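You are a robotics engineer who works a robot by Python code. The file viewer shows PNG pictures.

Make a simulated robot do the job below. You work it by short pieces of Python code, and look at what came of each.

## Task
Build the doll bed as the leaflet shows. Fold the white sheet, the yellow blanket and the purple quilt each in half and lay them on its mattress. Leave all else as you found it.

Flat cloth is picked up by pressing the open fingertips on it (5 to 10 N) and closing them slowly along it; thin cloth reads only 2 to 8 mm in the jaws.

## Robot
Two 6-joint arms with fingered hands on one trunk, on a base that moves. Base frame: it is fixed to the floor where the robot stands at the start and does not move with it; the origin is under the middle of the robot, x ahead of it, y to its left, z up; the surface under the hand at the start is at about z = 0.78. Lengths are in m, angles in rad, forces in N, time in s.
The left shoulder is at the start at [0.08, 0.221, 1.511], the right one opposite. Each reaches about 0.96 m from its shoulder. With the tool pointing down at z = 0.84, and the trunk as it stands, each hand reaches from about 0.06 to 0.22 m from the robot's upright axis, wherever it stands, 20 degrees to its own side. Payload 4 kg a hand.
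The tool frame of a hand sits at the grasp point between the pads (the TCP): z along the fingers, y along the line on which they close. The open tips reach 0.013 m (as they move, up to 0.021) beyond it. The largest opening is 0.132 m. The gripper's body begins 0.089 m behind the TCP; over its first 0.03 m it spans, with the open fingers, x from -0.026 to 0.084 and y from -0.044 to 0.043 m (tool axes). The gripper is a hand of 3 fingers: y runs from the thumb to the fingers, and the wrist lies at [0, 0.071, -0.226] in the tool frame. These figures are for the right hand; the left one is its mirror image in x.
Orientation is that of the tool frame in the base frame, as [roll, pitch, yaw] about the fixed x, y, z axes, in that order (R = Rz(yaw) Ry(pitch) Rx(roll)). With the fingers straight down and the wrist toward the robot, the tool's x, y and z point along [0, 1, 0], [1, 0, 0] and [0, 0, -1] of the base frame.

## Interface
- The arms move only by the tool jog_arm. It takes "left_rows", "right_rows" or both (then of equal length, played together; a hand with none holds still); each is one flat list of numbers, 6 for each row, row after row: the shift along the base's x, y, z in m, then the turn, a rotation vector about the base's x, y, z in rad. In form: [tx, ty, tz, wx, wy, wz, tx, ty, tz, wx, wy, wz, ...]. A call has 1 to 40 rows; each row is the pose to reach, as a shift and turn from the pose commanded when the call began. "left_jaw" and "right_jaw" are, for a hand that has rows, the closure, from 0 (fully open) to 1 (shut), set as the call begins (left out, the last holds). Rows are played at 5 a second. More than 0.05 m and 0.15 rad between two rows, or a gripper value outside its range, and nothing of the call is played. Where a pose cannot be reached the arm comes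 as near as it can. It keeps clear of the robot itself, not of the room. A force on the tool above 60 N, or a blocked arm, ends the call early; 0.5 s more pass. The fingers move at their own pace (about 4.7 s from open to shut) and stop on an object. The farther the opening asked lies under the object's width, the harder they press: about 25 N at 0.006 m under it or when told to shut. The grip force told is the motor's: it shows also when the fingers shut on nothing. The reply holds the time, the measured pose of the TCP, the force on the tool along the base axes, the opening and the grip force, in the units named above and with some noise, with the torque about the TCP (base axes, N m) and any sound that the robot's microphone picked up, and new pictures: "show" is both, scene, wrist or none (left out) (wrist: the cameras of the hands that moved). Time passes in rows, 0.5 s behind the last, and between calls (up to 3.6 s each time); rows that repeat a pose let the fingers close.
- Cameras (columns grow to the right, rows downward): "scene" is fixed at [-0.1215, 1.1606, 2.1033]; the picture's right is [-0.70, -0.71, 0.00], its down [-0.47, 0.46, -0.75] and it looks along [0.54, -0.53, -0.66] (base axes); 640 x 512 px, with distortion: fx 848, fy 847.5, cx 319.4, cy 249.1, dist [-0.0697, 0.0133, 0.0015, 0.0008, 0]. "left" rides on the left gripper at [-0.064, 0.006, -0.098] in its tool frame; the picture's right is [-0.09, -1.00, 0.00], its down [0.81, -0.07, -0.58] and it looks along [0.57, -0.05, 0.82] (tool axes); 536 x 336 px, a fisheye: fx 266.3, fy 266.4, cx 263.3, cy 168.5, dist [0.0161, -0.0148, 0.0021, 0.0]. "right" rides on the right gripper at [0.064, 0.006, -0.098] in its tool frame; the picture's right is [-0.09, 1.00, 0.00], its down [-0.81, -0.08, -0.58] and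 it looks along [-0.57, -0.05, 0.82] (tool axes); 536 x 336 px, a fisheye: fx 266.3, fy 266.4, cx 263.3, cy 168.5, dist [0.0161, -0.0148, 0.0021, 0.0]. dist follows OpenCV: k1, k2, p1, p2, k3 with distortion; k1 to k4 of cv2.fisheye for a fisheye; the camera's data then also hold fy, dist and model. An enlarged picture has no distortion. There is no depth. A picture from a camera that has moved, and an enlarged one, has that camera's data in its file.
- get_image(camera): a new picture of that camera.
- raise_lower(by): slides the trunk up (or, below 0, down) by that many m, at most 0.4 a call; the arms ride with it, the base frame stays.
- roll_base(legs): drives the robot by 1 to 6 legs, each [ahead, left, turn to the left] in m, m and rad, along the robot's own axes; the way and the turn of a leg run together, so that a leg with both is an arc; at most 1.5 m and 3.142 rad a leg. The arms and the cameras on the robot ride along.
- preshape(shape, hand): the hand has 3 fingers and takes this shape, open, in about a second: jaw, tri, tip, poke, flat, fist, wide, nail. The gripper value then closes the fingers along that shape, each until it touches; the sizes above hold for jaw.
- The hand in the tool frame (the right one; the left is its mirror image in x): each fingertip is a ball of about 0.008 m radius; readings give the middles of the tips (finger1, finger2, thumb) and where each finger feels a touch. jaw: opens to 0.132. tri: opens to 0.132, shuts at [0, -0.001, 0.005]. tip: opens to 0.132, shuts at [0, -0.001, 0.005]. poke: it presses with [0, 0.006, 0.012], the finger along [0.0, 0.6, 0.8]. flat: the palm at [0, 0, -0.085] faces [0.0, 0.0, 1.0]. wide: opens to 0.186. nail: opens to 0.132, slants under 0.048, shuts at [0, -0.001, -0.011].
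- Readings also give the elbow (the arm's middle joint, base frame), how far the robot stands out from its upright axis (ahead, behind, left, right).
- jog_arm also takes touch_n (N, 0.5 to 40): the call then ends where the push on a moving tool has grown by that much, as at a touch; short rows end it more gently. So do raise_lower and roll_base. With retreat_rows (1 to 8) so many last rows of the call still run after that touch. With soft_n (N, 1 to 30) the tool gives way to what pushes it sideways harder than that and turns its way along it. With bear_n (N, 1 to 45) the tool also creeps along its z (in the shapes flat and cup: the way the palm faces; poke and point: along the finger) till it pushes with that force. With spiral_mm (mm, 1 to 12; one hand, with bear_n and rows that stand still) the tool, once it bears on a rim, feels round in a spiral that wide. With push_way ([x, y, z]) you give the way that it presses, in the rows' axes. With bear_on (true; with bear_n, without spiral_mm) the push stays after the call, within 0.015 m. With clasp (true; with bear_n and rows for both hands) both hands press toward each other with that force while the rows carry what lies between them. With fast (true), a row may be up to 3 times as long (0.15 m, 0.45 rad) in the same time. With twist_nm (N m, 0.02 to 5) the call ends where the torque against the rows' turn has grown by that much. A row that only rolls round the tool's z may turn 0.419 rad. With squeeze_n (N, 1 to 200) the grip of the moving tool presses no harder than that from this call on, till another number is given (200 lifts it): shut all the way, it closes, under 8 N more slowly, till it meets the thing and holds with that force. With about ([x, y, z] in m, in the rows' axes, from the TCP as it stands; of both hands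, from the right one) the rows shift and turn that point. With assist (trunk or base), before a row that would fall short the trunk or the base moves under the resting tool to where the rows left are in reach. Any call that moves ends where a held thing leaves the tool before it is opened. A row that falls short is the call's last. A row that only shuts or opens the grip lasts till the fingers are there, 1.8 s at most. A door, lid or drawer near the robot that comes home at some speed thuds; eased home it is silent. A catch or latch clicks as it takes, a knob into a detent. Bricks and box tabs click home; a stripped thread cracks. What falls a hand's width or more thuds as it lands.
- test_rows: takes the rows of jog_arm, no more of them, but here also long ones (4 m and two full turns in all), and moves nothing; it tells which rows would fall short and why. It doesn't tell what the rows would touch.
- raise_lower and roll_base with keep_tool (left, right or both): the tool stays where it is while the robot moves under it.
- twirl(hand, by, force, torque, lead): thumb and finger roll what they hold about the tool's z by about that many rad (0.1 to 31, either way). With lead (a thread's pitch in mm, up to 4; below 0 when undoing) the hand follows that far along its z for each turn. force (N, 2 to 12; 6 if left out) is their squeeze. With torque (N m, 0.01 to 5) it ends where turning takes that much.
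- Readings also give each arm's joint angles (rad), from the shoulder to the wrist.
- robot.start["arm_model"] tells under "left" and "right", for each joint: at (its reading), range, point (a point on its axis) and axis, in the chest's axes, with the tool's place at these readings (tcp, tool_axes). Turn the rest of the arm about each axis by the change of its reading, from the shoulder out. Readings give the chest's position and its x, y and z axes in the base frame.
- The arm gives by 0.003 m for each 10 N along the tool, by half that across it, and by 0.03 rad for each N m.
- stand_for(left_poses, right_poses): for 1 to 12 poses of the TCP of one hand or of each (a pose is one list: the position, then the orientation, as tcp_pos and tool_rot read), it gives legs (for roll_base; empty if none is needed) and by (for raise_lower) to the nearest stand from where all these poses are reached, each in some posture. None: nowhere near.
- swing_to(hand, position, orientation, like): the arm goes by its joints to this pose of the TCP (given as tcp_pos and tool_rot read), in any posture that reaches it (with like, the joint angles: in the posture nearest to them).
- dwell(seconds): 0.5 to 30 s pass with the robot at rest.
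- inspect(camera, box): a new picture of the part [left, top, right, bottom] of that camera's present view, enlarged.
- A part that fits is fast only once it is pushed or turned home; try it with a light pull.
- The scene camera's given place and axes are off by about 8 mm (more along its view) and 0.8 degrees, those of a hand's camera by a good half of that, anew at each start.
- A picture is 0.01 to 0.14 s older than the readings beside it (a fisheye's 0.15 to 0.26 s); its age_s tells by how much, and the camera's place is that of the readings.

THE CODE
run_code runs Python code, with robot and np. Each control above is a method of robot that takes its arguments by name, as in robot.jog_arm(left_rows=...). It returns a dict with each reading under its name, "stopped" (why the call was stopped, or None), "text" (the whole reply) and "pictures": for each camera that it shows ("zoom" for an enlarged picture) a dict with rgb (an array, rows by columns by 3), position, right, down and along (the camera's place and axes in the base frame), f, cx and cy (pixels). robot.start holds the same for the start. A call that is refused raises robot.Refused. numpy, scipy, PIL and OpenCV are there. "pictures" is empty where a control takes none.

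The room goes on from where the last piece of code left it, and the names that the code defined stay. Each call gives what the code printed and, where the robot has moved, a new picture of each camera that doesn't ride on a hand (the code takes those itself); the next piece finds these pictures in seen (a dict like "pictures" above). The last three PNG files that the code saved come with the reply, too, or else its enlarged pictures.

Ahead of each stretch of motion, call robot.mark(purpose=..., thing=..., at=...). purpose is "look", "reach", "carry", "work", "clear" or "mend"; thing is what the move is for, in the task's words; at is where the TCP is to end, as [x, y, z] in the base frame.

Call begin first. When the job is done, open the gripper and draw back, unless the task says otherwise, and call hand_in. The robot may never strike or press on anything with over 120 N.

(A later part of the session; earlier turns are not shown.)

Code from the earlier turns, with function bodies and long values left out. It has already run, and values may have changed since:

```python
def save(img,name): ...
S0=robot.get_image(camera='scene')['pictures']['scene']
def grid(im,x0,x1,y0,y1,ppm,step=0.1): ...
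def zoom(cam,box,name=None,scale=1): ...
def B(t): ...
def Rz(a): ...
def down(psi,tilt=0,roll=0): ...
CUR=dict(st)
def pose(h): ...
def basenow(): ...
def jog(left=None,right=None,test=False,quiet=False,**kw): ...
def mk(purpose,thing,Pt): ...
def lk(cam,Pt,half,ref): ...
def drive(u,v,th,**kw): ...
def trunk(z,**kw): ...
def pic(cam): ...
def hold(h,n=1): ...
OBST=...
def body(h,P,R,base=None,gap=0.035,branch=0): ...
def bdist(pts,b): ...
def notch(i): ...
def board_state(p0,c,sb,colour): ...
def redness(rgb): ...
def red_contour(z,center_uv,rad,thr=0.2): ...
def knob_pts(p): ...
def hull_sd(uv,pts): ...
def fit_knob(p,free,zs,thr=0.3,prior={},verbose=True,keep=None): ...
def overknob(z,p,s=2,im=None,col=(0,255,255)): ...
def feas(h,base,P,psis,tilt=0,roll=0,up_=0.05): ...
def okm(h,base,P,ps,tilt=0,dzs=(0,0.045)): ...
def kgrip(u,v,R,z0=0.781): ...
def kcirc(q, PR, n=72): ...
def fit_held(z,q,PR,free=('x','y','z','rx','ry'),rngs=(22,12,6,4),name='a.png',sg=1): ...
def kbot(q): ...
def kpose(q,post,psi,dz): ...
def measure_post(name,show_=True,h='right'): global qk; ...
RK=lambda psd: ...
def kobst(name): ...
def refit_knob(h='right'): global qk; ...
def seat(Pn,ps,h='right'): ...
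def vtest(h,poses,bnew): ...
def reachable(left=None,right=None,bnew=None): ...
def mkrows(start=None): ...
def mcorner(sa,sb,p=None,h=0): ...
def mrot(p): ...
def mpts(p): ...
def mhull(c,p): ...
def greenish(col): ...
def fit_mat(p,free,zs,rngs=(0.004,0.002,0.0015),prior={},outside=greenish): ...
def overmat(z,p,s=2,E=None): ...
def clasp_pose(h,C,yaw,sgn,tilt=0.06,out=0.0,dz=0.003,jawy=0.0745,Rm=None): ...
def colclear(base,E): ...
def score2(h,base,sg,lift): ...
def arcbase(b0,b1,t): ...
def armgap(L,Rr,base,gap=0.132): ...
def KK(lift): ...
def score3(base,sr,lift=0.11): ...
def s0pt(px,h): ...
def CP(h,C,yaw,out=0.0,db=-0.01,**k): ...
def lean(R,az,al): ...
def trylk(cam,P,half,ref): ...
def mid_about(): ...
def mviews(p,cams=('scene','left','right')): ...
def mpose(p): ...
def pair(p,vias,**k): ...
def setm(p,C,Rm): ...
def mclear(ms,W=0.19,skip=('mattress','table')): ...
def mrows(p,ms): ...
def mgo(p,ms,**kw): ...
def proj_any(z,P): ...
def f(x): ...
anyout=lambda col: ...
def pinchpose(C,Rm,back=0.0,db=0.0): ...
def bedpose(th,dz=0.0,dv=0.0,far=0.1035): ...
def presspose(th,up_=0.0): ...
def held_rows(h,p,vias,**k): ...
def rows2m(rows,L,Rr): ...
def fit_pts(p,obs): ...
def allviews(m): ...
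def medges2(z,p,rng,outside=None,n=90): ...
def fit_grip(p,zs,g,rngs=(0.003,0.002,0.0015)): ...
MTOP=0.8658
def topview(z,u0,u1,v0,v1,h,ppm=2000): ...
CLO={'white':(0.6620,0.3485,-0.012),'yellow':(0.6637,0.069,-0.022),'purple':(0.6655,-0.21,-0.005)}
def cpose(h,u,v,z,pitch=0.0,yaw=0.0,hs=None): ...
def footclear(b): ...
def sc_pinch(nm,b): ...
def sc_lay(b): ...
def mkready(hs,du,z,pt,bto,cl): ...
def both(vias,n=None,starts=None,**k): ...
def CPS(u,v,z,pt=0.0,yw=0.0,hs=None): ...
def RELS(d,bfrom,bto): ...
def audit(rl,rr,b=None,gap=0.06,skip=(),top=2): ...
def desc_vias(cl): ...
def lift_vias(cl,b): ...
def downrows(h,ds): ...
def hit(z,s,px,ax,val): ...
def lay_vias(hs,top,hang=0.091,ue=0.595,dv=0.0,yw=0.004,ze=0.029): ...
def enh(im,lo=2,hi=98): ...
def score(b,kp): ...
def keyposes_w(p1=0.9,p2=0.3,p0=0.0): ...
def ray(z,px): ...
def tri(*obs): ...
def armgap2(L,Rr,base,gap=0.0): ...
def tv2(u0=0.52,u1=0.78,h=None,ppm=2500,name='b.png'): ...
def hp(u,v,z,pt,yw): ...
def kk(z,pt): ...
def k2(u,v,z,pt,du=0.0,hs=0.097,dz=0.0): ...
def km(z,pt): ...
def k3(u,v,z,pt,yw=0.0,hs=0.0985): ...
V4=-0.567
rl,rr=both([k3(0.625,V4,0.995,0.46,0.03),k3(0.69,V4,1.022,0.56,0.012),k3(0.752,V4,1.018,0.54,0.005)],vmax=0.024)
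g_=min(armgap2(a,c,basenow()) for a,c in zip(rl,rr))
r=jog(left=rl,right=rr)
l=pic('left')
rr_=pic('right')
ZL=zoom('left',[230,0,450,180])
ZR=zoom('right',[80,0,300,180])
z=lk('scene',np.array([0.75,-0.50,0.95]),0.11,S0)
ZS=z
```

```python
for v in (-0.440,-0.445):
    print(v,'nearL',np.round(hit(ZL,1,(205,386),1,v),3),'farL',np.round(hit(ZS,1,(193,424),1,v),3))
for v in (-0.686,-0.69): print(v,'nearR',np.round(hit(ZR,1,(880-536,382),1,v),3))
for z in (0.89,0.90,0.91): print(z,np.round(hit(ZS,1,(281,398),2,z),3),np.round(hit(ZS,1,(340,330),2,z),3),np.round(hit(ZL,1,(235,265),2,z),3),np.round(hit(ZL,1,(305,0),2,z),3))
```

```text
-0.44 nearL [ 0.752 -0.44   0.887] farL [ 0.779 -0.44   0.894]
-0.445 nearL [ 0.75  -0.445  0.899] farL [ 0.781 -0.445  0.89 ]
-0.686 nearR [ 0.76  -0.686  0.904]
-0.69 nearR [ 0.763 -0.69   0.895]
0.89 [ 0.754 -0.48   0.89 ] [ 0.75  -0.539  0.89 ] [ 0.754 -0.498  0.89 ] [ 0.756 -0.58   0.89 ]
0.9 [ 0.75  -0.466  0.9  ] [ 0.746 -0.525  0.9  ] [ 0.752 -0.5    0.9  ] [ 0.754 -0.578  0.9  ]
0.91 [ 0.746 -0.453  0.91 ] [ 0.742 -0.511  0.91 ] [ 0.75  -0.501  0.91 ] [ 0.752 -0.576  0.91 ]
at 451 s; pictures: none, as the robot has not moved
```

```python
V4=-0.569
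rl,rr=both([k3(0.748,V4,0.985,0.48,0.005),k3(0.715,V4,0.970,0.44,0.005),k3(0.66,V4,0.937,0.39,0.005),k3(0.612,V4,0.898,0.36,0.005),k3(0.595,V4,0.886,0.35,0.005)],vmax=0.016)
assert audit(rl,rr,gap=0.0,top=3) and reachable(rl,rr)
g_=min(armgap2(a,c,basenow()) for a,c in zip(rl,rr)); print(g_); assert g_[0]>0.005
mk('carry','white sheet',np.array([0.595,V4,0.89]))
r=jog(left=rl,right=rr)
l,rr_=tv2(0.52,0.76,ppm=2800,h=MTOP+0.004)
ZL=zoom('left',[90,0,350,180]); ZR=zoom('right',[180,0,440,180]); save(np.hstack([enh(ZL['rgb'],1,99.5),enh(ZR['rgb'],1,99.5)]),'a.png')
```

```text
left n=16 m=0.25 col=0.209  clear: [('mattress', 'finger', 0.008, 15), ('postNL', 'palm', 0.032, 15), ('head', 'palm', 0.04, 15)]
  right n=16 m=0.09 col=0.207  clear: [('mattress', 'finger', 0.008, 15), ('railN', 'finger', 0.049, 15), ('foot', 'finger', 0.058, 12)]
(0.017, 'cam', 'cam')
left joints allow a turn about the tool's z of: [0.698, -1.396] | right joints allow a turn about the tool's z of: [4.189, -1.745]
left t=454.6 P [ 0.5932 -0.4702  0.8902] psi 0.0030 roll/tilt [-0.3636  0.    ] F [ 1.2 -0.8  1.1] M [0.04 0.2  0.01] gap 0.0 grip 24.4
right t=454.6 P [ 0.5945 -0.6677  0.8905] psi 0.0052 roll/tilt [-0.3596 -0.0032] F [-0.4  0.2  1.2] M [ 0.06 -0.04  0.05] gap 0.0 grip 25.3
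at 455 s; pictures: scene, b.png, c.png, a.png
```

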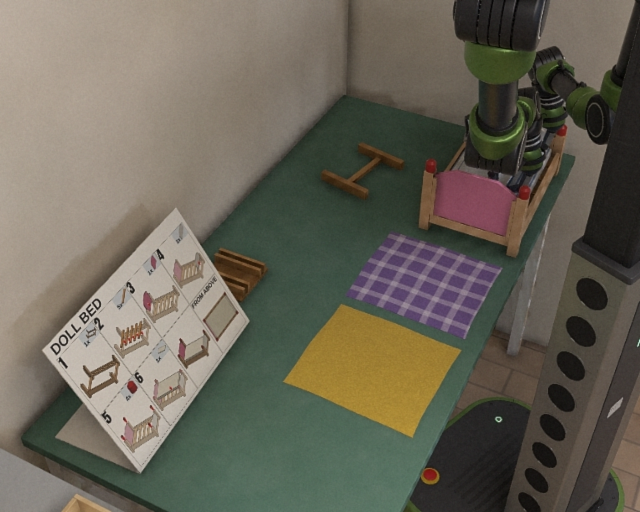

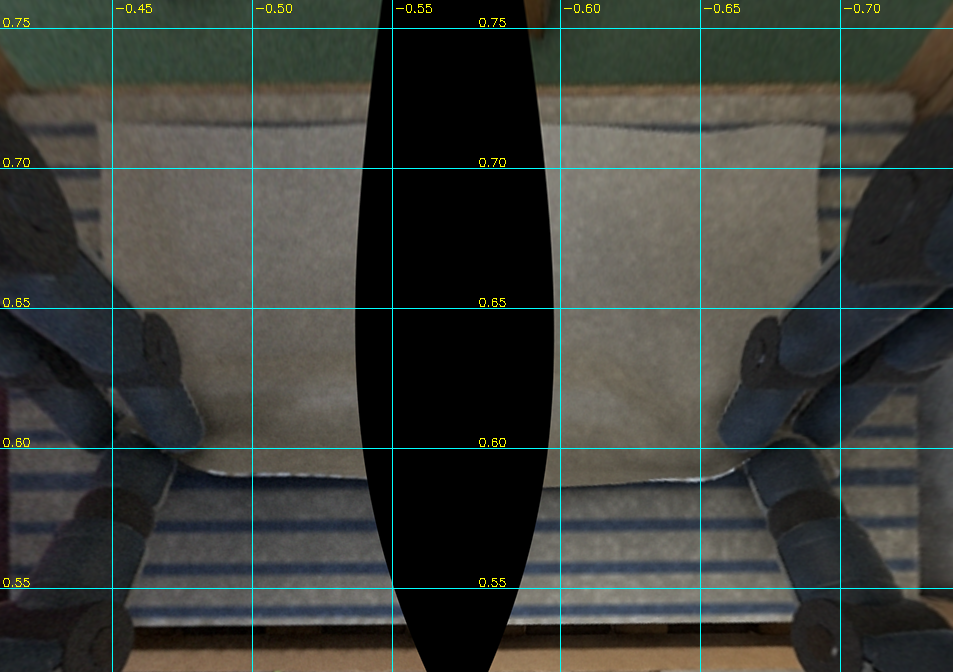

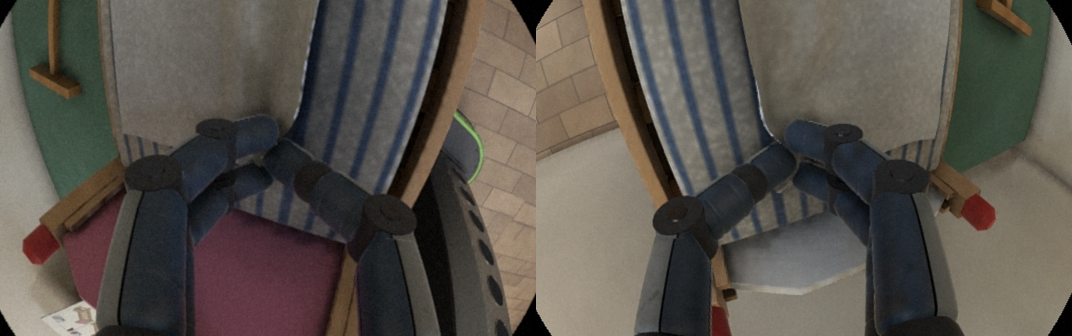

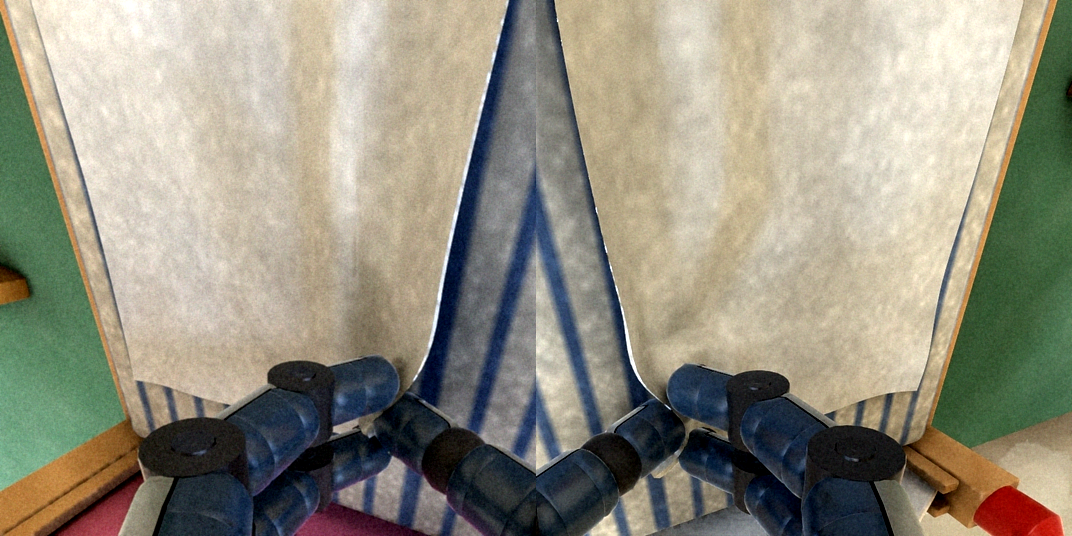

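```python
k=k3(0.587,V4,0.885,0.35,0.005)
r=jog(left=[k['left']],right=[k['right']],quiet=True)
mk('clear','white sheet',np.array([0.56,V4,0.94]))
l2,r2=both([k3(0.572,V4,0.886,0.26,0.005),k3(0.555,V4,0.892,0.2,0.005),k3(0.555,V4,0.935,0.25,0.005)],vmax=0.012)
rl=hold('left',3)+l2; rr=hold('right',3)+r2
assert audit(rl,rr,gap=0.02,top=3) and reachable(rl,rr)
g_=min(armgap2(a,c,basenow()) for a,c in zip(rl,rr)); print(g_); assert g_[0]>0.005
r=jog(left=rl,right=rr,left_jaw=0.85,right_jaw=0.85)
l,rr_=tv2(0.52,0.76,ppm=2800,h=MTOP+0.004)
ZL=zoom('left',[110,20,350,180]); ZR=zoom('right',[180,20,420,180]); save(np.hstack([enh(ZL['rgb'],1,99.5),enh(ZR['rgb'],1,99.5)]),'a.png')
```

```text
left joints allow a turn about the tool's z of: [0.524, -1.396] | right joints allow a turn about the tool's z of: [4.189, -1.745]
  left n=12 m=0.43 col=0.198  clear: [('mattress', 'finger', 0.004, 0), ('railN', 'finger', 0.027, 6), ('postNL', 'palm', 0.031, 0)]
  right n=12 m=0.13 col=0.192  clear: [('mattress', 'finger', 0.004, 0), ('railN', 'finger', 0.027, 6), ('foot', 'finger', 0.058, 0)]
(0.015, 'wrist', 'fore')
left joints allow a turn about the tool's z of: [0.524, -1.396] | right joints allow a turn about the tool's z of: [0.175, -1.92]
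left t=458.8 P [ 0.5531 -0.47    0.9389] psi 0.0040 roll/tilt [-0.2566  0.    ] F [ 0.4  0.1 -0.7] M [-0.03  0.05 -0.01] gap 0.0203 grip 0.1
right t=458.8 P [ 0.5542 -0.6673  0.9388] psi 0.0055 roll/tilt [-0.2656  0.0021] F [-0.4 -0.2 -0.6] M [ 0.01 -0.06  0.02] gap 0.0189 grip 0.0
at 459 s; pictures: scene, b.png, c.png, a.png
```

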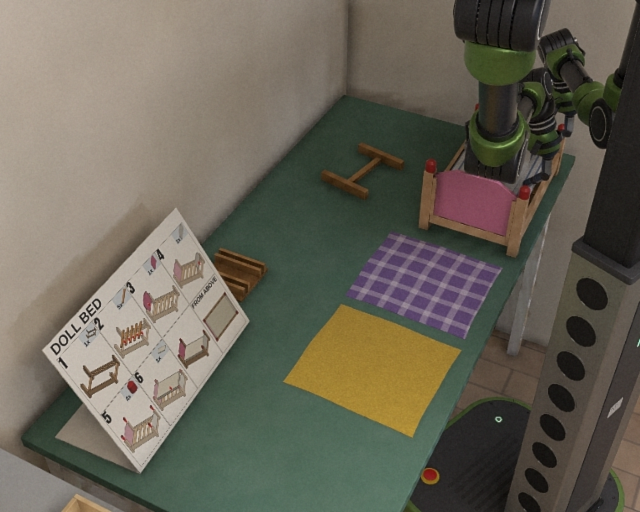

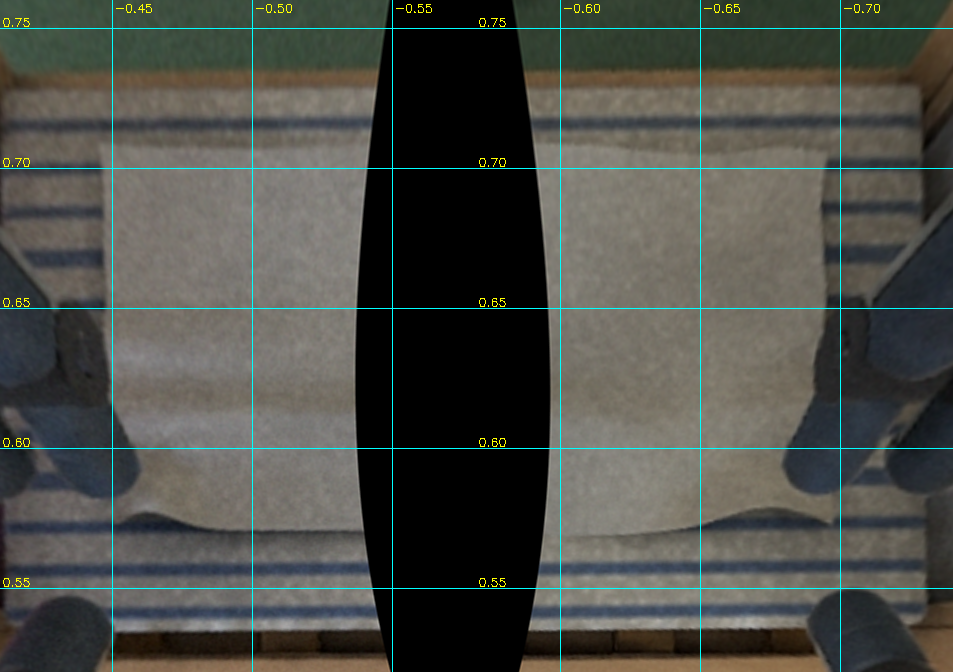

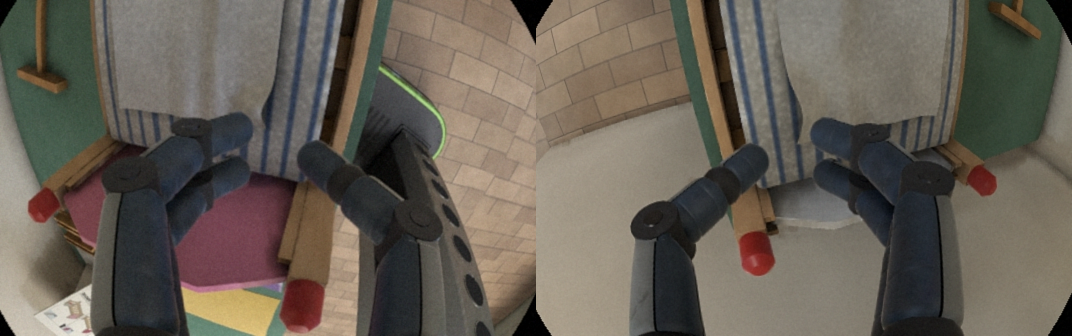

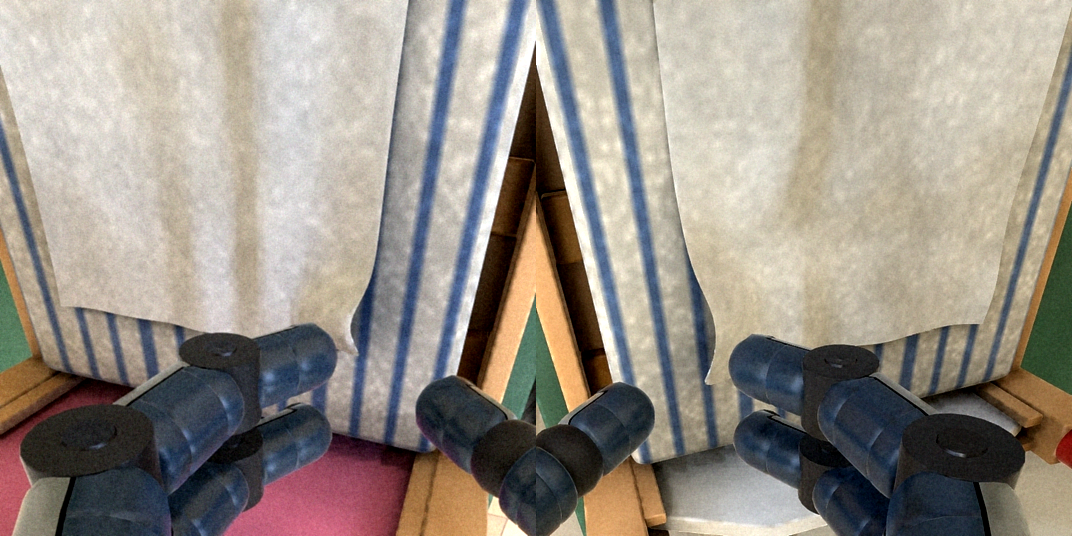

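```python
ZL=zoom('left',[105,75,195,135]); ZR=zoom('right',[335,80,425,140]); save(np.hstack([enh(ZL['rgb'],1,99.5),enh(ZR['rgb'],1,99.5)]),'a.png')
z=lk('scene',np.array([0.69,-0.56,0.87]),0.07,S0); save(enh(z['rgb'],1,99.8),'b.png')
```

```text
at 459 s; pictures: a.png, b.png
```

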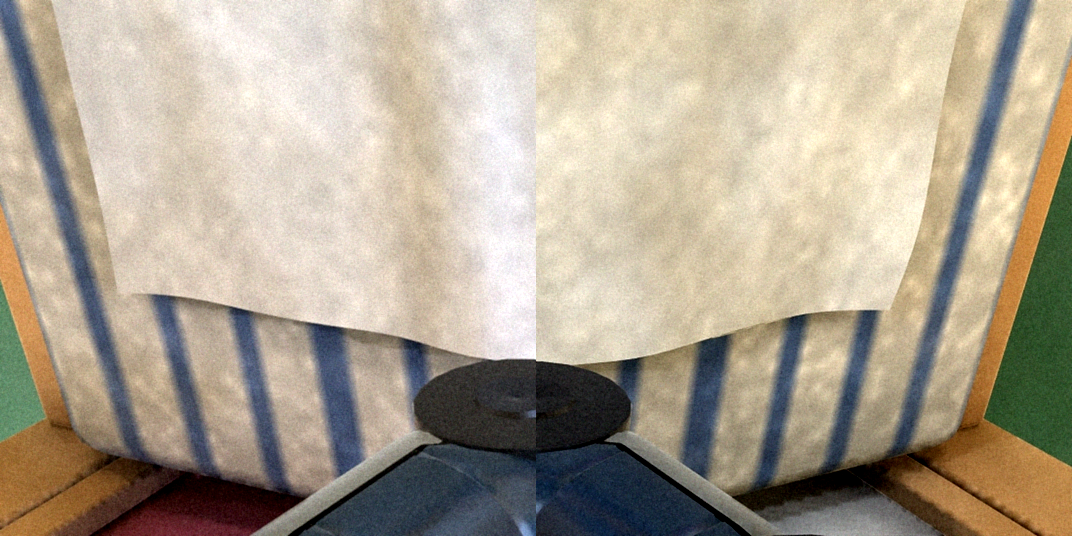

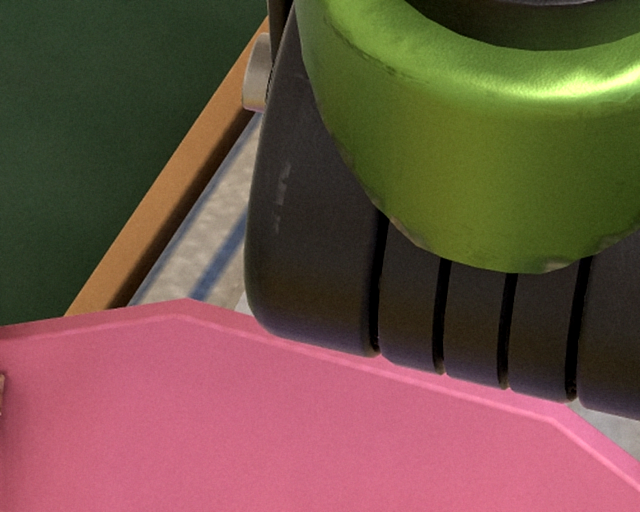

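```python
A1L=zoom('left',[105,0,285,140]); A1R=zoom('right',[248,0,428,140])
save(np.hstack([A1L['rgb'],A1R['rgb']]),'a.png')
def pinch_keys(cl):
    u,v,yw=CLO[cl]; return [CPS(u,v,0.79,-0.035,yw,0.099),CPS(u,v,0.83,0.06,yw,0.099),CPS(u+0.01,v,0.93,0.42,yw,0.099)]
def score2(b,kp):
    s=score(b,kp)
    if s is None: return None
    return s[0],s[1],min(armgap2(k['left'],k['right'],b,0.03)[0] for k in kp)
bn=basenow()
for cl in ('yellow','purple'):
    out=[]
    for du,dv in ((0,0),(0.02,0),(0,0.05),(0.02,0.05),(0,0.1),(0.02,0.1),(0,0.15),(0.02,0.15)):
        for th in np.arange(-0.4,0.75,0.1):
            b=(bn[0]+du,bn[1]+dv,th,bn[3]); s=score2(b,pinch_keys(cl))
            if s and s[0]>0.06 and s[1]>0.11 and s[2]>0.01: out.append((du,dv,round(th,2),np.round(s,3).tolist()))
    print(cl); [print('  ',o) for o in out[:16]]
```

```text
yellow
   (0, 0, np.float64(0.1), [0.118, 0.117, 0.018])
   (0, 0, np.float64(0.2), [0.113, 0.139, 0.018])
   (0, 0, np.float64(0.3), [0.114, 0.157, 0.018])
   (0, 0, np.float64(0.4), [0.122, 0.173, 0.018])
   (0, 0, np.float64(0.5), [0.137, 0.186, 0.018])
   (0, 0, np.float64(0.6), [0.147, 0.189, 0.018])
   (0.02, 0, np.float64(0.2), [0.115, 0.128, 0.018])
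   (0.02, 0, np.float64(0.3), [0.111, 0.147, 0.018])
   (0.02, 0, np.float64(0.4), [0.115, 0.164, 0.018])
   (0.02, 0, np.float64(0.5), [0.125, 0.177, 0.018])
   (0.02, 0, np.float64(0.6), [0.142, 0.188, 0.018])
   (0.02, 0, np.float64(0.7), [0.126, 0.181, 0.018])
   (0, 0.05, np.float64(0.1), [0.095, 0.13, 0.018])
   (0, 0.05, np.float64(0.2), [0.092, 0.148, 0.018])
   (0, 0.05, np.float64(0.3), [0.094, 0.163, 0.018])
   (0, 0.05, np.float64(0.4), [0.102, 0.175, 0.018])
purple
   (0, 0, np.float64(-0.4), [0.116, 0.162, 0.018])
   (0, 0, np.float64(-0.3), [0.108, 0.173, 0.018])
   (0, 0, np.float64(-0.2), [0.104, 0.182, 0.018])
   (0, 0, np.float64(-0.1), [0.104, 0.188, 0.018])
   (0, 0, np.float64(-0.0), [0.108, 0.178, 0.018])
   (0, 0, np.float64(0.1), [0.114, 0.166, 0.018])
   (0, 0, np.float64(0.2), [0.122, 0.151, 0.018])
   (0, 0, np.float64(0.3), [0.132, 0.133, 0.018])
   (0.02, 0, np.float64(-0.4), [0.109, 0.166, 0.018])
   (0.02, 0, np.float64(-0.3), [0.105, 0.175, 0.018])
   (0.02, 0, np.float64(-0.2), [0.106, 0.182, 0.018])
   (0.02, 0, np.float64(-0.1), [0.11, 0.183, 0.018])
   (0.02, 0, np.float64(-0.0), [0.117, 0.174, 0.018])
   (0.02, 0, np.float64(0.1), [0.127, 0.163, 0.018])
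   (0.02, 0, np.float64(0.2), [0.138, 0.148, 0.018])
   (0.02, 0, np.float64(0.3), [0.15, 0.129, 0.018])
at 459 s; pictures: a.png
```

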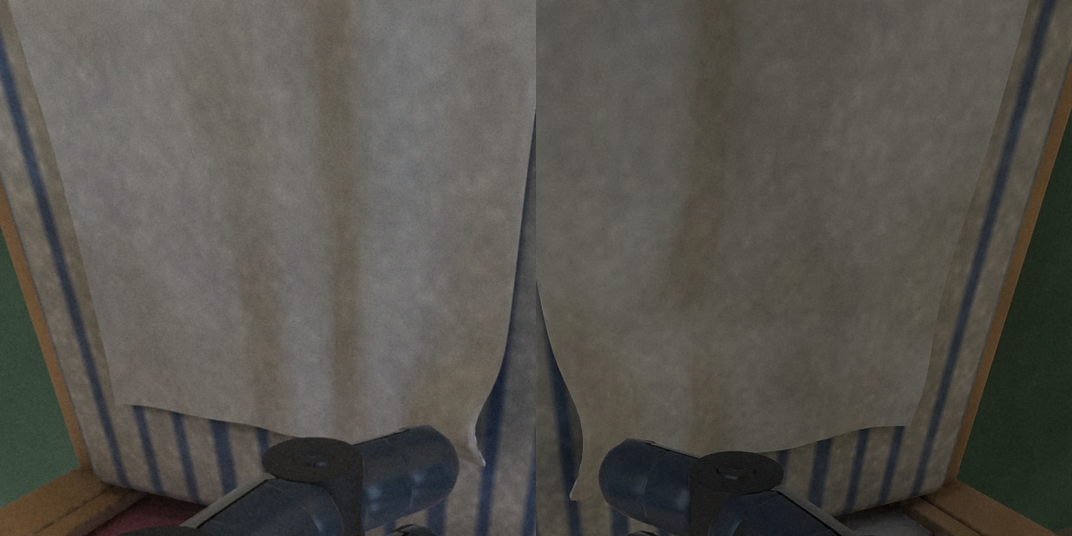

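```python
mk('clear','white sheet',np.array([0.68,-0.55,1.01]))
rl,rr=both([k3(0.60,-0.567,0.98,0.42,0.0),k3(0.68,-0.555,1.008,0.5,-0.04)],vmax=0.035)
assert audit(rl,rr,gap=0.032,top=3) and reachable(rl,rr)
g_=min(armgap2(a,c,basenow()) for a,c in zip(rl,rr)); print(g_); assert g_[0]>0.005
r=jog(left=rl,right=rr,left_jaw=0.757,right_jaw=0.757)
l,rr_=tv2(0.52,0.76,ppm=2800,h=MTOP+0.004)
def boxfor(z,pts,m=6):
    uv=proj_any(z,np.array([B(np.array(p)) for p in pts])); return [int(max(0,uv[:,0].min()-m)),int(max(0,uv[:,1].min()-m)),int(min(535,uv[:,0].max()+m)),int(min(335,uv[:,1].max()+m))]
A2L=zoom('left',boxfor(l,[(u,v,0.87) for u in (0.555,0.73) for v in (-0.43,-0.53)])); A2R=zoom('right',boxfor(rr_,[(u,v,0.87) for u in (0.555,0.73) for v in (-0.61,-0.71)]))
save(np.hstack([enh(A2L['rgb'],1,99.5),enh(A2R['rgb'],1,99.5)]),'a.png')
```

```text
left n=7 m=0.22 col=0.197  clear: [('head', 'finger', 0.052, 1), ('postFL', 'finger', 0.055, 6), ('postNL', 'finger', 0.056, 1)]
  right n=7 m=0.05 col=0.191  clear: [('mattress', 'finger', 0.058, 0), ('postNR', 'finger', 0.062, 0), ('foot', 'finger', 0.068, 0)]
(0.016, 'wrist', 'fore')
left joints allow a turn about the tool's z of: [0.349, -1.571] | right joints allow a turn about the tool's z of: [0.0, -2.094]
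left t=460.7 P [ 0.6817 -0.4567  1.0122] psi -0.0397 roll/tilt [-0.5096  0.0034] F [-0.2  0.4  0.5] M [-0.09 -0.   -0.01] gap 0.0318 grip 0.1
right t=460.7 P [ 0.6737 -0.6536  1.0119] psi -0.0399 roll/tilt [-0.5076 -0.0022] F [-1.  -0.8  0.2] M [ 0.07 -0.14  0.08] gap 0.0304 grip 0.0
at 461 s; pictures: scene, b.png, c.png, a.png
```

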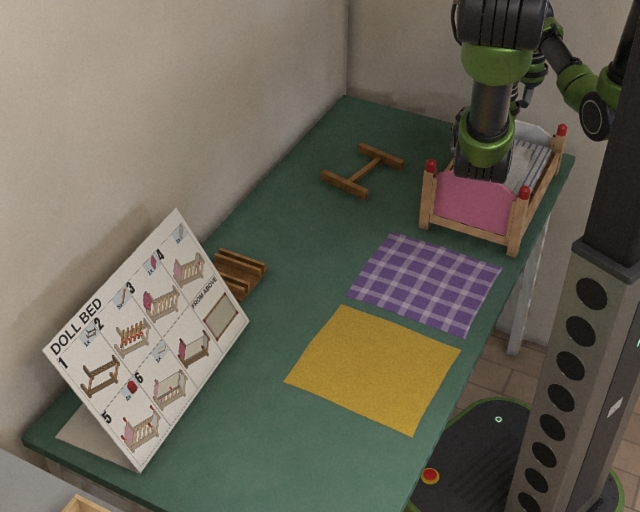

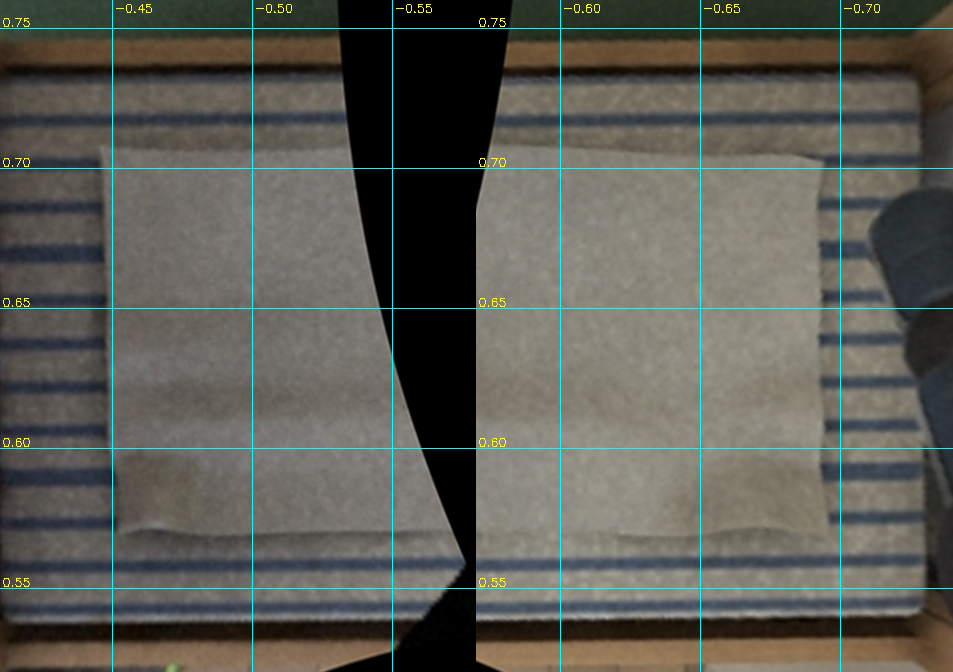

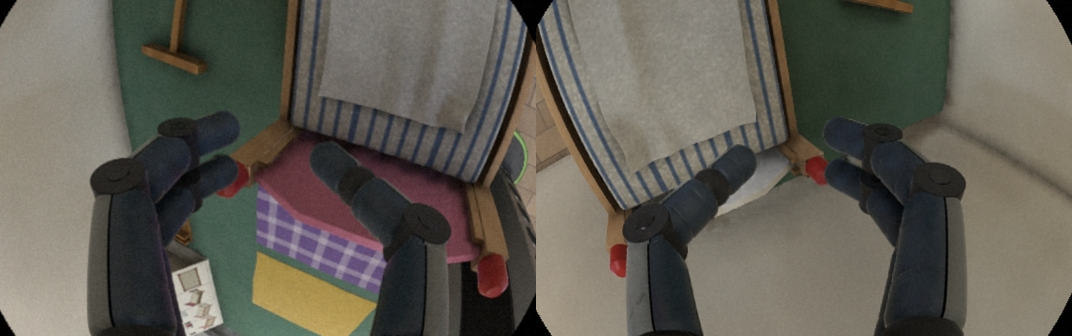

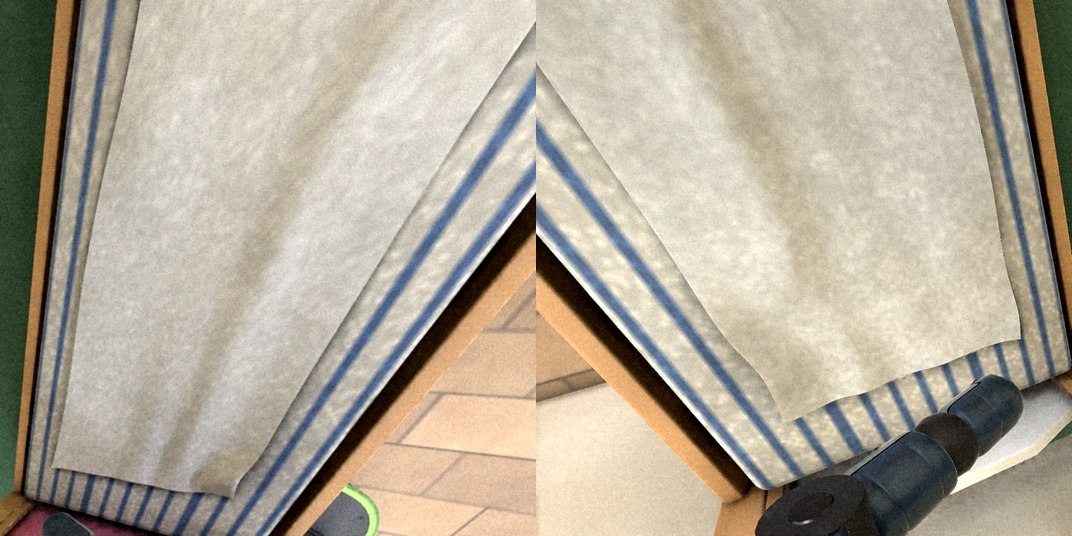

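```python
from scipy import ndimage as ndi
def sweep(Z1,Z2,u0,u1,v0,v1,hs,ppm=2000,wu=0.004,wv=0.02,dv=0.0):
    def prep(z,h,s=0.0):
        g=topview(z,u0,u1,v0+s,v1+s,h,ppm).astype(float).mean(2)
        return ndi.gaussian_filter(g,1.2)-ndi.gaussian_filter(g,7)
    S=[]
    for h in hs:
        a,b=prep(Z1,h),prep(Z2,h,dv); n=min(a.shape[1],b.shape[1]); a=a[:,:n]; b=b[:,:n]
        f=lambda x: ndi.gaussian_filter(x,(wu*ppm,wv*ppm))
        S.append(f(a*b)/np.sqrt(f(a*a)*f(b*b)+1e-9))
    return np.array(S)
hs_=np.arange(0.858,0.892,0.0005)
for nm,Z1,Z2,v0,v1 in (('L',A1L,A2L,-0.52,-0.465),('R',A1R,A2R,-0.675,-0.62)):
    best=max(((sweep(Z1,Z2,0.55,0.735,v0,v1,hs_[::3],dv=d).max(0).mean(),d) for d in (-0.002,-0.001,0,0.001,0.002)))
    S=sweep(Z1,Z2,0.55,0.735,v0,v1,hs_,dv=best[1]); c=S.shape[2]//2
    print(nm,best); print(' '.join('%.3f:%.1f(%.1f)'%(0.735-i/2000,(hs_[S[:,i,c].argmax()]-MTOP)*1000,S[:,i,c].max()) for i in range(10,S.shape[1]-5,14)))
```

```text
L (np.float64(0.6557065698871564), 0)
0.730:-0.3(0.6) 0.723:1.2(0.9) 0.716:1.7(0.9) 0.709:3.2(0.4) 0.702:14.2(0.8) 0.695:5.7(0.8) 0.688:4.7(0.6) 0.681:4.7(0.7) 0.674:4.7(0.7) 0.667:3.7(0.7) 0.660:3.7(0.7) 0.653:4.2(0.8) 0.646:5.2(0.7) 0.639:6.2(0.7) 0.632:6.2(0.8) 0.625:5.2(0.8) 0.618:6.7(0.8) 0.611:8.7(0.8) 0.604:7.7(0.7) 0.597:5.7(0.6) 0.590:4.2(0.6) 0.583:14.7(0.4) 0.576:8.7(0.3) 0.569:8.7(0.4) 0.562:8.2(0.3) 0.555:5.2(0.3)
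R (np.float64(0.6759535341152183), 0.001)
0.730:1.2(0.8) 0.723:2.7(1.0) 0.716:2.7(1.0) 0.709:4.2(0.5) 0.702:17.2(0.7) 0.695:6.2(0.8) 0.688:5.7(0.8) 0.681:6.2(0.7) 0.674:5.7(0.7) 0.667:5.7(0.6) 0.660:4.7(0.7) 0.653:5.2(0.7) 0.646:5.2(0.7) 0.639:5.2(0.8) 0.632:4.7(0.8) 0.625:4.7(0.8) 0.618:6.2(0.7) 0.611:6.7(0.8) 0.604:6.7(0.8) 0.597:6.2(0.8) 0.590:5.7(0.6) 0.583:15.7(0.3) 0.576:14.7(0.3) 0.569:14.2(0.2) 0.562:12.7(0.3) 0.555:10.7(0.3)
at 461 s; pictures: none, as the robot has not moved
```

```python
b0=basenow(); bY=(b0[0],b0[1],0.25)
cur={h:pose(h) for h in ('left','right')}
worst=[]
for th in np.linspace(b0[2],bY[2],14):
    bb=(b0[0],b0[1],th,b0[3]); dd=RELS(cur,bb,b0)
    for h in dd:
        bd=body(h,*dd[h],bb,0.032); pts=np.array([x[1] for x in bd]); rad=np.array([x[2] for x in bd])
        worst+= [(round(float((bdist(pts,o)-rad).min()),3),n,h,round(th,2)) for n,o in OBST.items()]
print(sorted(worst)[:4])
bb=bY+(b0[3],); dd=RELS(cur,bb,b0); print({h:np.round(dd[h][0],3) for h in dd})
def dvias(cl,first):
    u,v,yw=CLO[cl]; return first+[CPS(u+0.012,v-0.02,0.885,0.26,yw+0.03,0.099),CPS(u,v,0.83,0.05,yw,0.099),CPS(u,v,0.805,-0.02,yw,0.099)]
l2,r2=both(dvias('yellow',[CPS(0.75,-0.10,0.97,0.47,0.27,0.099)]),starts=dd)
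print(audit(l2,r2,b=bb,gap=0.032,top=3),min(armgap2(a,c,bb,0.032) for a,c in zip(l2,r2)))
```

```text
[(0.011, 'postFL', 'left', np.float64(-0.13)), (0.015, 'postFL', 'left', np.float64(-0.18)), (0.018, 'head', 'left', np.float64(-0.18)), (0.018, 'postFL', 'left', np.float64(-0.08))]
{'left': array([ 0.796, -0.216,  1.012]), 'right': array([ 0.904, -0.381,  1.012])}
  left n=15 m=0.07 col=0.169  clear: [('table', 'cam', 0.11, 14), ('postFL', 'finger', 0.132, 0), ('head', 'finger', 0.143, 0)]
  right n=15 m=0.02 col=0.163  clear: [('postFL', 'finger', 0.059, 2), ('head', 'finger', 0.083, 2), ('postFL', 'palm', 0.108, 2)]
False (0.012, 'cam', 'cam')
at 461 s; pictures: none, as the robot has not moved
```

```python
zc=1.584; bb=bY+(zc,)
dd2={h:(dd[h][0]+[0,0,zc-b0[3]],dd[h][1]) for h in dd}
def dvias(cl,first):
    u,v,yw=CLO[cl]; return first+[CPS(u+0.012,v-0.02,0.885,0.28,yw+0.03,0.099),CPS(u,v,0.83,0.06,yw,0.099),CPS(u,v,0.805,-0.02,yw,0.099)]
first=[CPS(0.75,-0.10,0.975,0.52,0.27,0.099)]
l2,r2=both(dvias('yellow',first),starts=dd2)
assert audit(l2,r2,b=bb,gap=0.032,top=3)
print(score2(bb,pinch_keys('yellow')),score2((b0[0],b0[1],b0[2],zc),pinch_keys('purple')))
u,v,yw=CLO['yellow']
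mk('reach','yellow blanket',np.array([u,v,0.795]))
r=trunk(zc); assert not r['stopped']
r=drive(*bY); assert not r['stopped']
rl,rr=both(dvias('yellow',first))
assert audit(rl,rr,gap=0.032,top=3) and reachable(rl,rr)
r=jog(left=rl,right=rr)
def tvc(cl,h=0.7825):
    u,v,yw=CLO[cl]; l=pic('left'); r_=pic('right'); ppm=2000; u0,u1=u-0.17,u+0.17
    a=topview(l,u0,u1,v+0.02,v+0.16,h,ppm=ppm); b=topview(r_,u0,u1,v-0.16,v-0.02,h,ppm=ppm)
    save(np.hstack([grid(a,u0,u1,v+0.02,v+0.16,ppm,0.05),grid(b,u0,u1,v-0.16,v-0.02,ppm,0.05)]),'b.png'); save(np.hstack([l['rgb'],r_['rgb']]),'c.png'); return l,r_
l,rr_=tvc('yellow')
```

```text
left n=15 m=0.14 col=0.167  clear: [('table', 'cam', 0.11, 14), ('postFL', 'finger', 0.137, 0), ('head', 'finger', 0.148, 0)]
  right n=15 m=0.04 col=0.159  clear: [('postFL', 'finger', 0.065, 2), ('head', 'finger', 0.088, 2), ('table', 'cam', 0.11, 14)]
(np.float64(0.155012973768194), np.float64(0.14886570188091797), 0.018) (np.float64(0.15719359766415586), np.float64(0.16717967565911154), 0.018)
stopped None base [ 0.3625 -0.1574 -0.3687  1.5834]
stopped None base [ 0.3639 -0.1586  0.2292  1.5833] odo [0.3965, -0.0387, 0.54]
  left n=15 m=0.14 col=0.163  clear: [('table', 'cam', 0.11, 14), ('postFL', 'finger', 0.129, 0), ('head', 'finger', 0.14, 0)]
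  right n=15 m=0.04 col=0.161  clear: [('postFL', 'finger', 0.062, 2), ('head', 'finger', 0.085, 2), ('table', 'cam', 0.11, 14)]
left joints allow a turn about the tool's z of: [2.618, -3.316] | right joints allow a turn about the tool's z of: [1.92, -4.014]
left t=467.8 P [0.6661 0.1675 0.8096] psi -0.0210 roll/tilt [ 0.0086 -0.005 ] F [-0.   0.6  0.7] M [-0.11 -0.01  0.03] gap 0.0318 grip 0.1
right t=467.8 P [ 0.6614 -0.0302  0.8093] psi -0.0240 roll/tilt [ 0.0106 -0.002 ] F [-0.2  0.4  1. ] M [-0.03 -0.07  0.02] gap 0.0308 grip 0.1
at 468 s; pictures: scene, b.png, c.png
```

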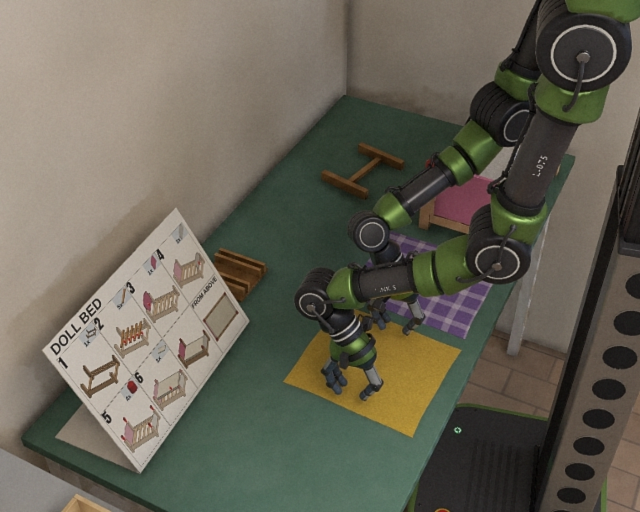

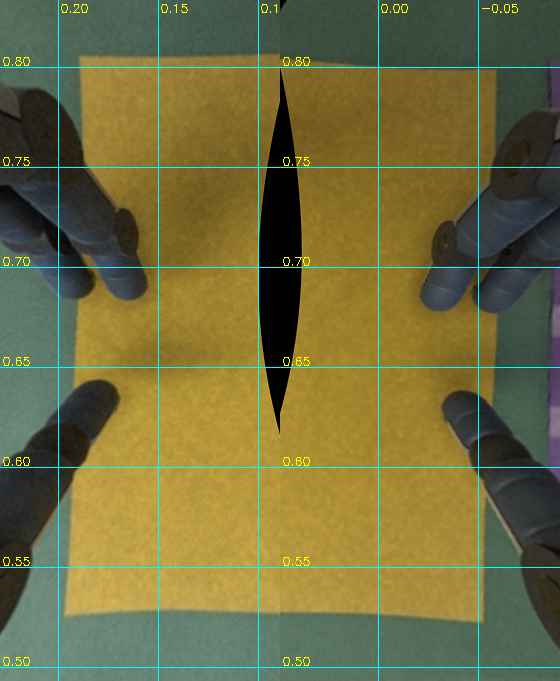

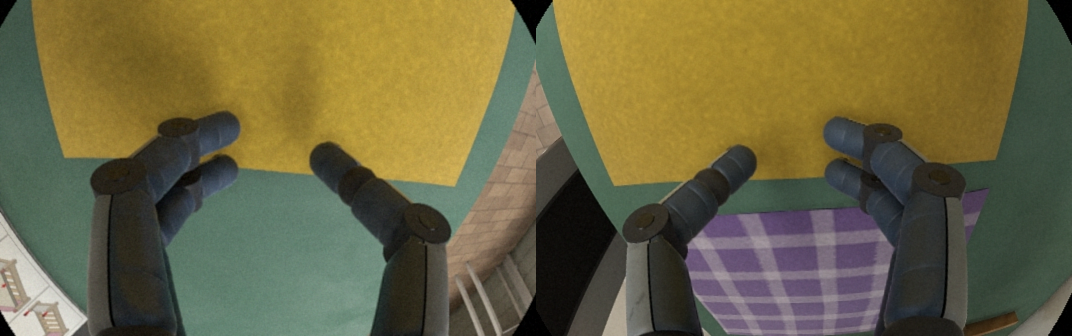

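```python
def press_cloth(cl,zc=0.7955,rolls=(0.016,0.014),dL=(0,0),dR=(0,0),f=7):
    yw=CLO[cl][2]; rows=[]
    for h,ro,d in (('left',rolls[0],dL),('right',rolls[1],dR)):
        P,R=pose(h); R=Rz(yw)@down(0,0,ro); dz=P[2]-zc
        rows.append([(P+[d[0]*min(1,2*s),d[1]*min(1,2*s),-dz*s],R) for s in (0.35,0.7,0.92,1.0,1.06,1.08,1.08)])
    assert reachable(*rows)
    r=jog(left=rows[0],right=rows[1],bear_n=f)
    for h in ('left','right'): print(CUR[h+'_fingertips'],r.get(h+'_touch'))
    return r
mk('work','yellow blanket',np.array([0.6637,0.069,0.795]))
r=press_cloth('yellow')
```

```text
left joints allow a turn about the tool's z of: [2.618, -3.316] | right joints allow a turn about the tool's z of: [1.745, -4.014]
left t=469.9 P [0.6669 0.1672 0.795 ] psi -0.0209 roll/tilt [0.0066 0.005 ] F [-0.4  1.2  9.8] M [ 0.01 -0.2   0.02] gap 0.0315 grip 0.1
right t=469.9 P [ 0.662  -0.0308  0.7949] psi -0.0260 roll/tilt [ 0.0066 -0.003 ] F [-1.2 -1.5  7.5] M [-0.09 -0.2  -0.01] gap 0.0315 grip 0.1
[[-0.0123, 0.0222, 0.0047], [0.012, 0.023, 0.0054], [0.0002, -0.0245, 0.003]] None
[[0.0114, 0.0241, 0.005], [-0.0122, 0.0241, 0.0045], [-0.0004, -0.0254, 0.0038]] None
at 470 s; pictures: scene
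```

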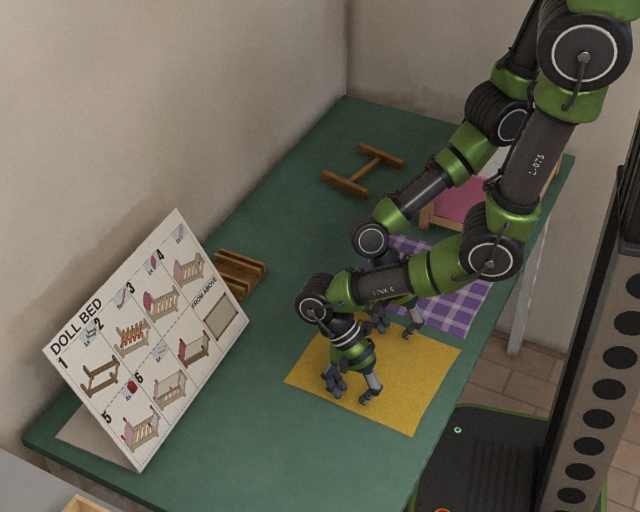

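```python
r=jog(left=downrows('left',[0.0]*8),right=downrows('right',[0.0]*8),bear_n=7.5,left_jaw=1.0,right_jaw=1.0)
for h in ('left','right'): print(CUR[h+'_fingertips'],r.get(h+'_touch'))
l,rr_=tvc('yellow')
z=lk('scene',np.array([0.66,0.07,0.80]),0.19,S0); save(z['rgb'],'a.png')
```

```text
STOPPED: stopped in row 1 (right hand): the held thing left the tool; the commanded pose is now the measured one
left joints allow a turn about the tool's z of: [2.618, -3.316] | right joints allow a turn about the tool's z of: [1.745, -4.014]
left t=472.2 P [0.6672 0.1673 0.795 ] psi -0.0209 roll/tilt [0.0106 0.003 ] F [ 0.1  0.6 -0.1] M [-0.1   0.02  0.03] gap 0.0021 grip 25.2
right t=472.2 P [ 0.6615 -0.0301  0.7942] psi -0.0240 roll/tilt [ 0.0086 -0.002 ] F [0.7 0.3 4.3] M [-0.11  0.    0.03] gap 0.0 grip 0.0
[[-0.0116, 0.008, 0.0018], [0.0124, 0.0092, 0.0025], [0.0001, 0.0054, -0.0024]] None
[[0.0113, 0.0078, 0.0044], [-0.0115, 0.0088, 0.0045], [0.0007, -0.002, 0.0031]] None
at 472 s; pictures: scene, b.png, c.png, a.png
```

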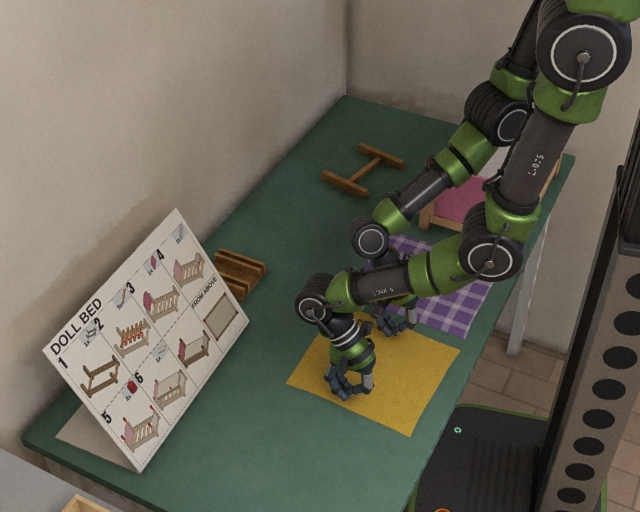

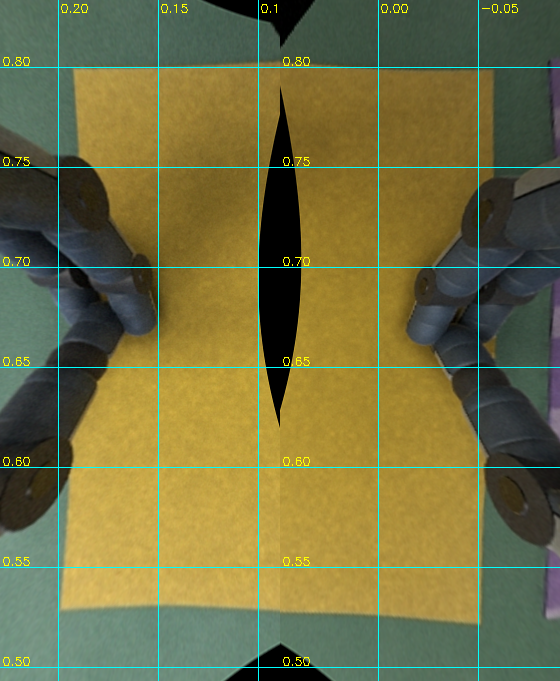

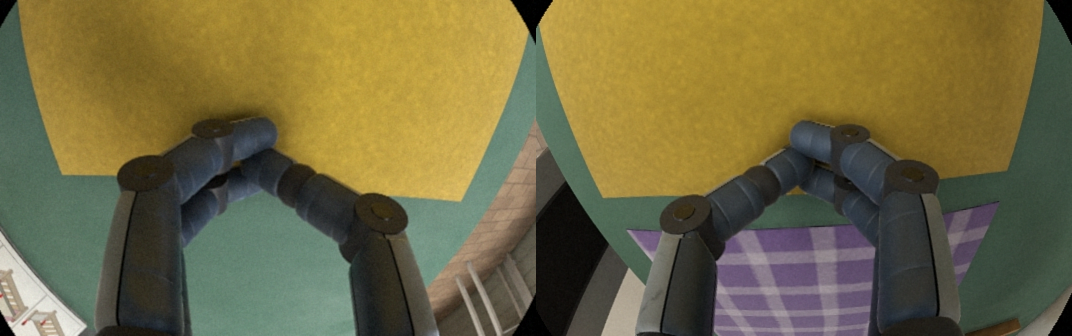

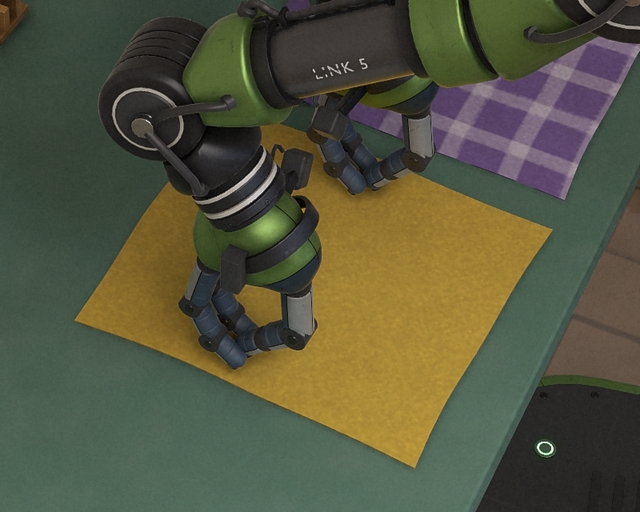

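```python
mk('mend','yellow blanket',np.array([0.6637,0.069,0.795]))
rl=downrows('left',[-0.005,-0.009]+[-0.01]*8); rr=downrows('right',[-0.005,-0.009]+[-0.01]*8)
r=jog(left=rl,right=rr,left_jaw=0.53,right_jaw=0.53)
l,rr_=tvc('yellow')
z=lk('scene',np.array([0.66,0.16,0.79]),0.09,S0); save(enh(z['rgb'],0.5,99.8),'a.png')
```

```text
left_mean force: [-1.24, 0.4, -0.12] | right_mean force: [-0.55, 0.52, 0.03] | left joints allow a turn about the tool's z of: [2.618, -3.316] | right joints allow a turn about the tool's z of: [1.92, -4.014]
left t=474.3 P [0.6675 0.1674 0.8046] psi -0.0229 roll/tilt [0.0106 0.003 ] F [-1.1  0.8 -0.2] M [-0.14 -0.18  0.02] gap 0.0619 grip 0.1
right t=474.3 P [ 0.6623 -0.0306  0.803 ] psi -0.0240 roll/tilt [ 0.0086 -0.002 ] F [-0.4  1.   0.1] M [-0.16 -0.07  0.01] gap 0.0619 grip 0.0
at 474 s; pictures: scene, b.png, c.png, a.png
```

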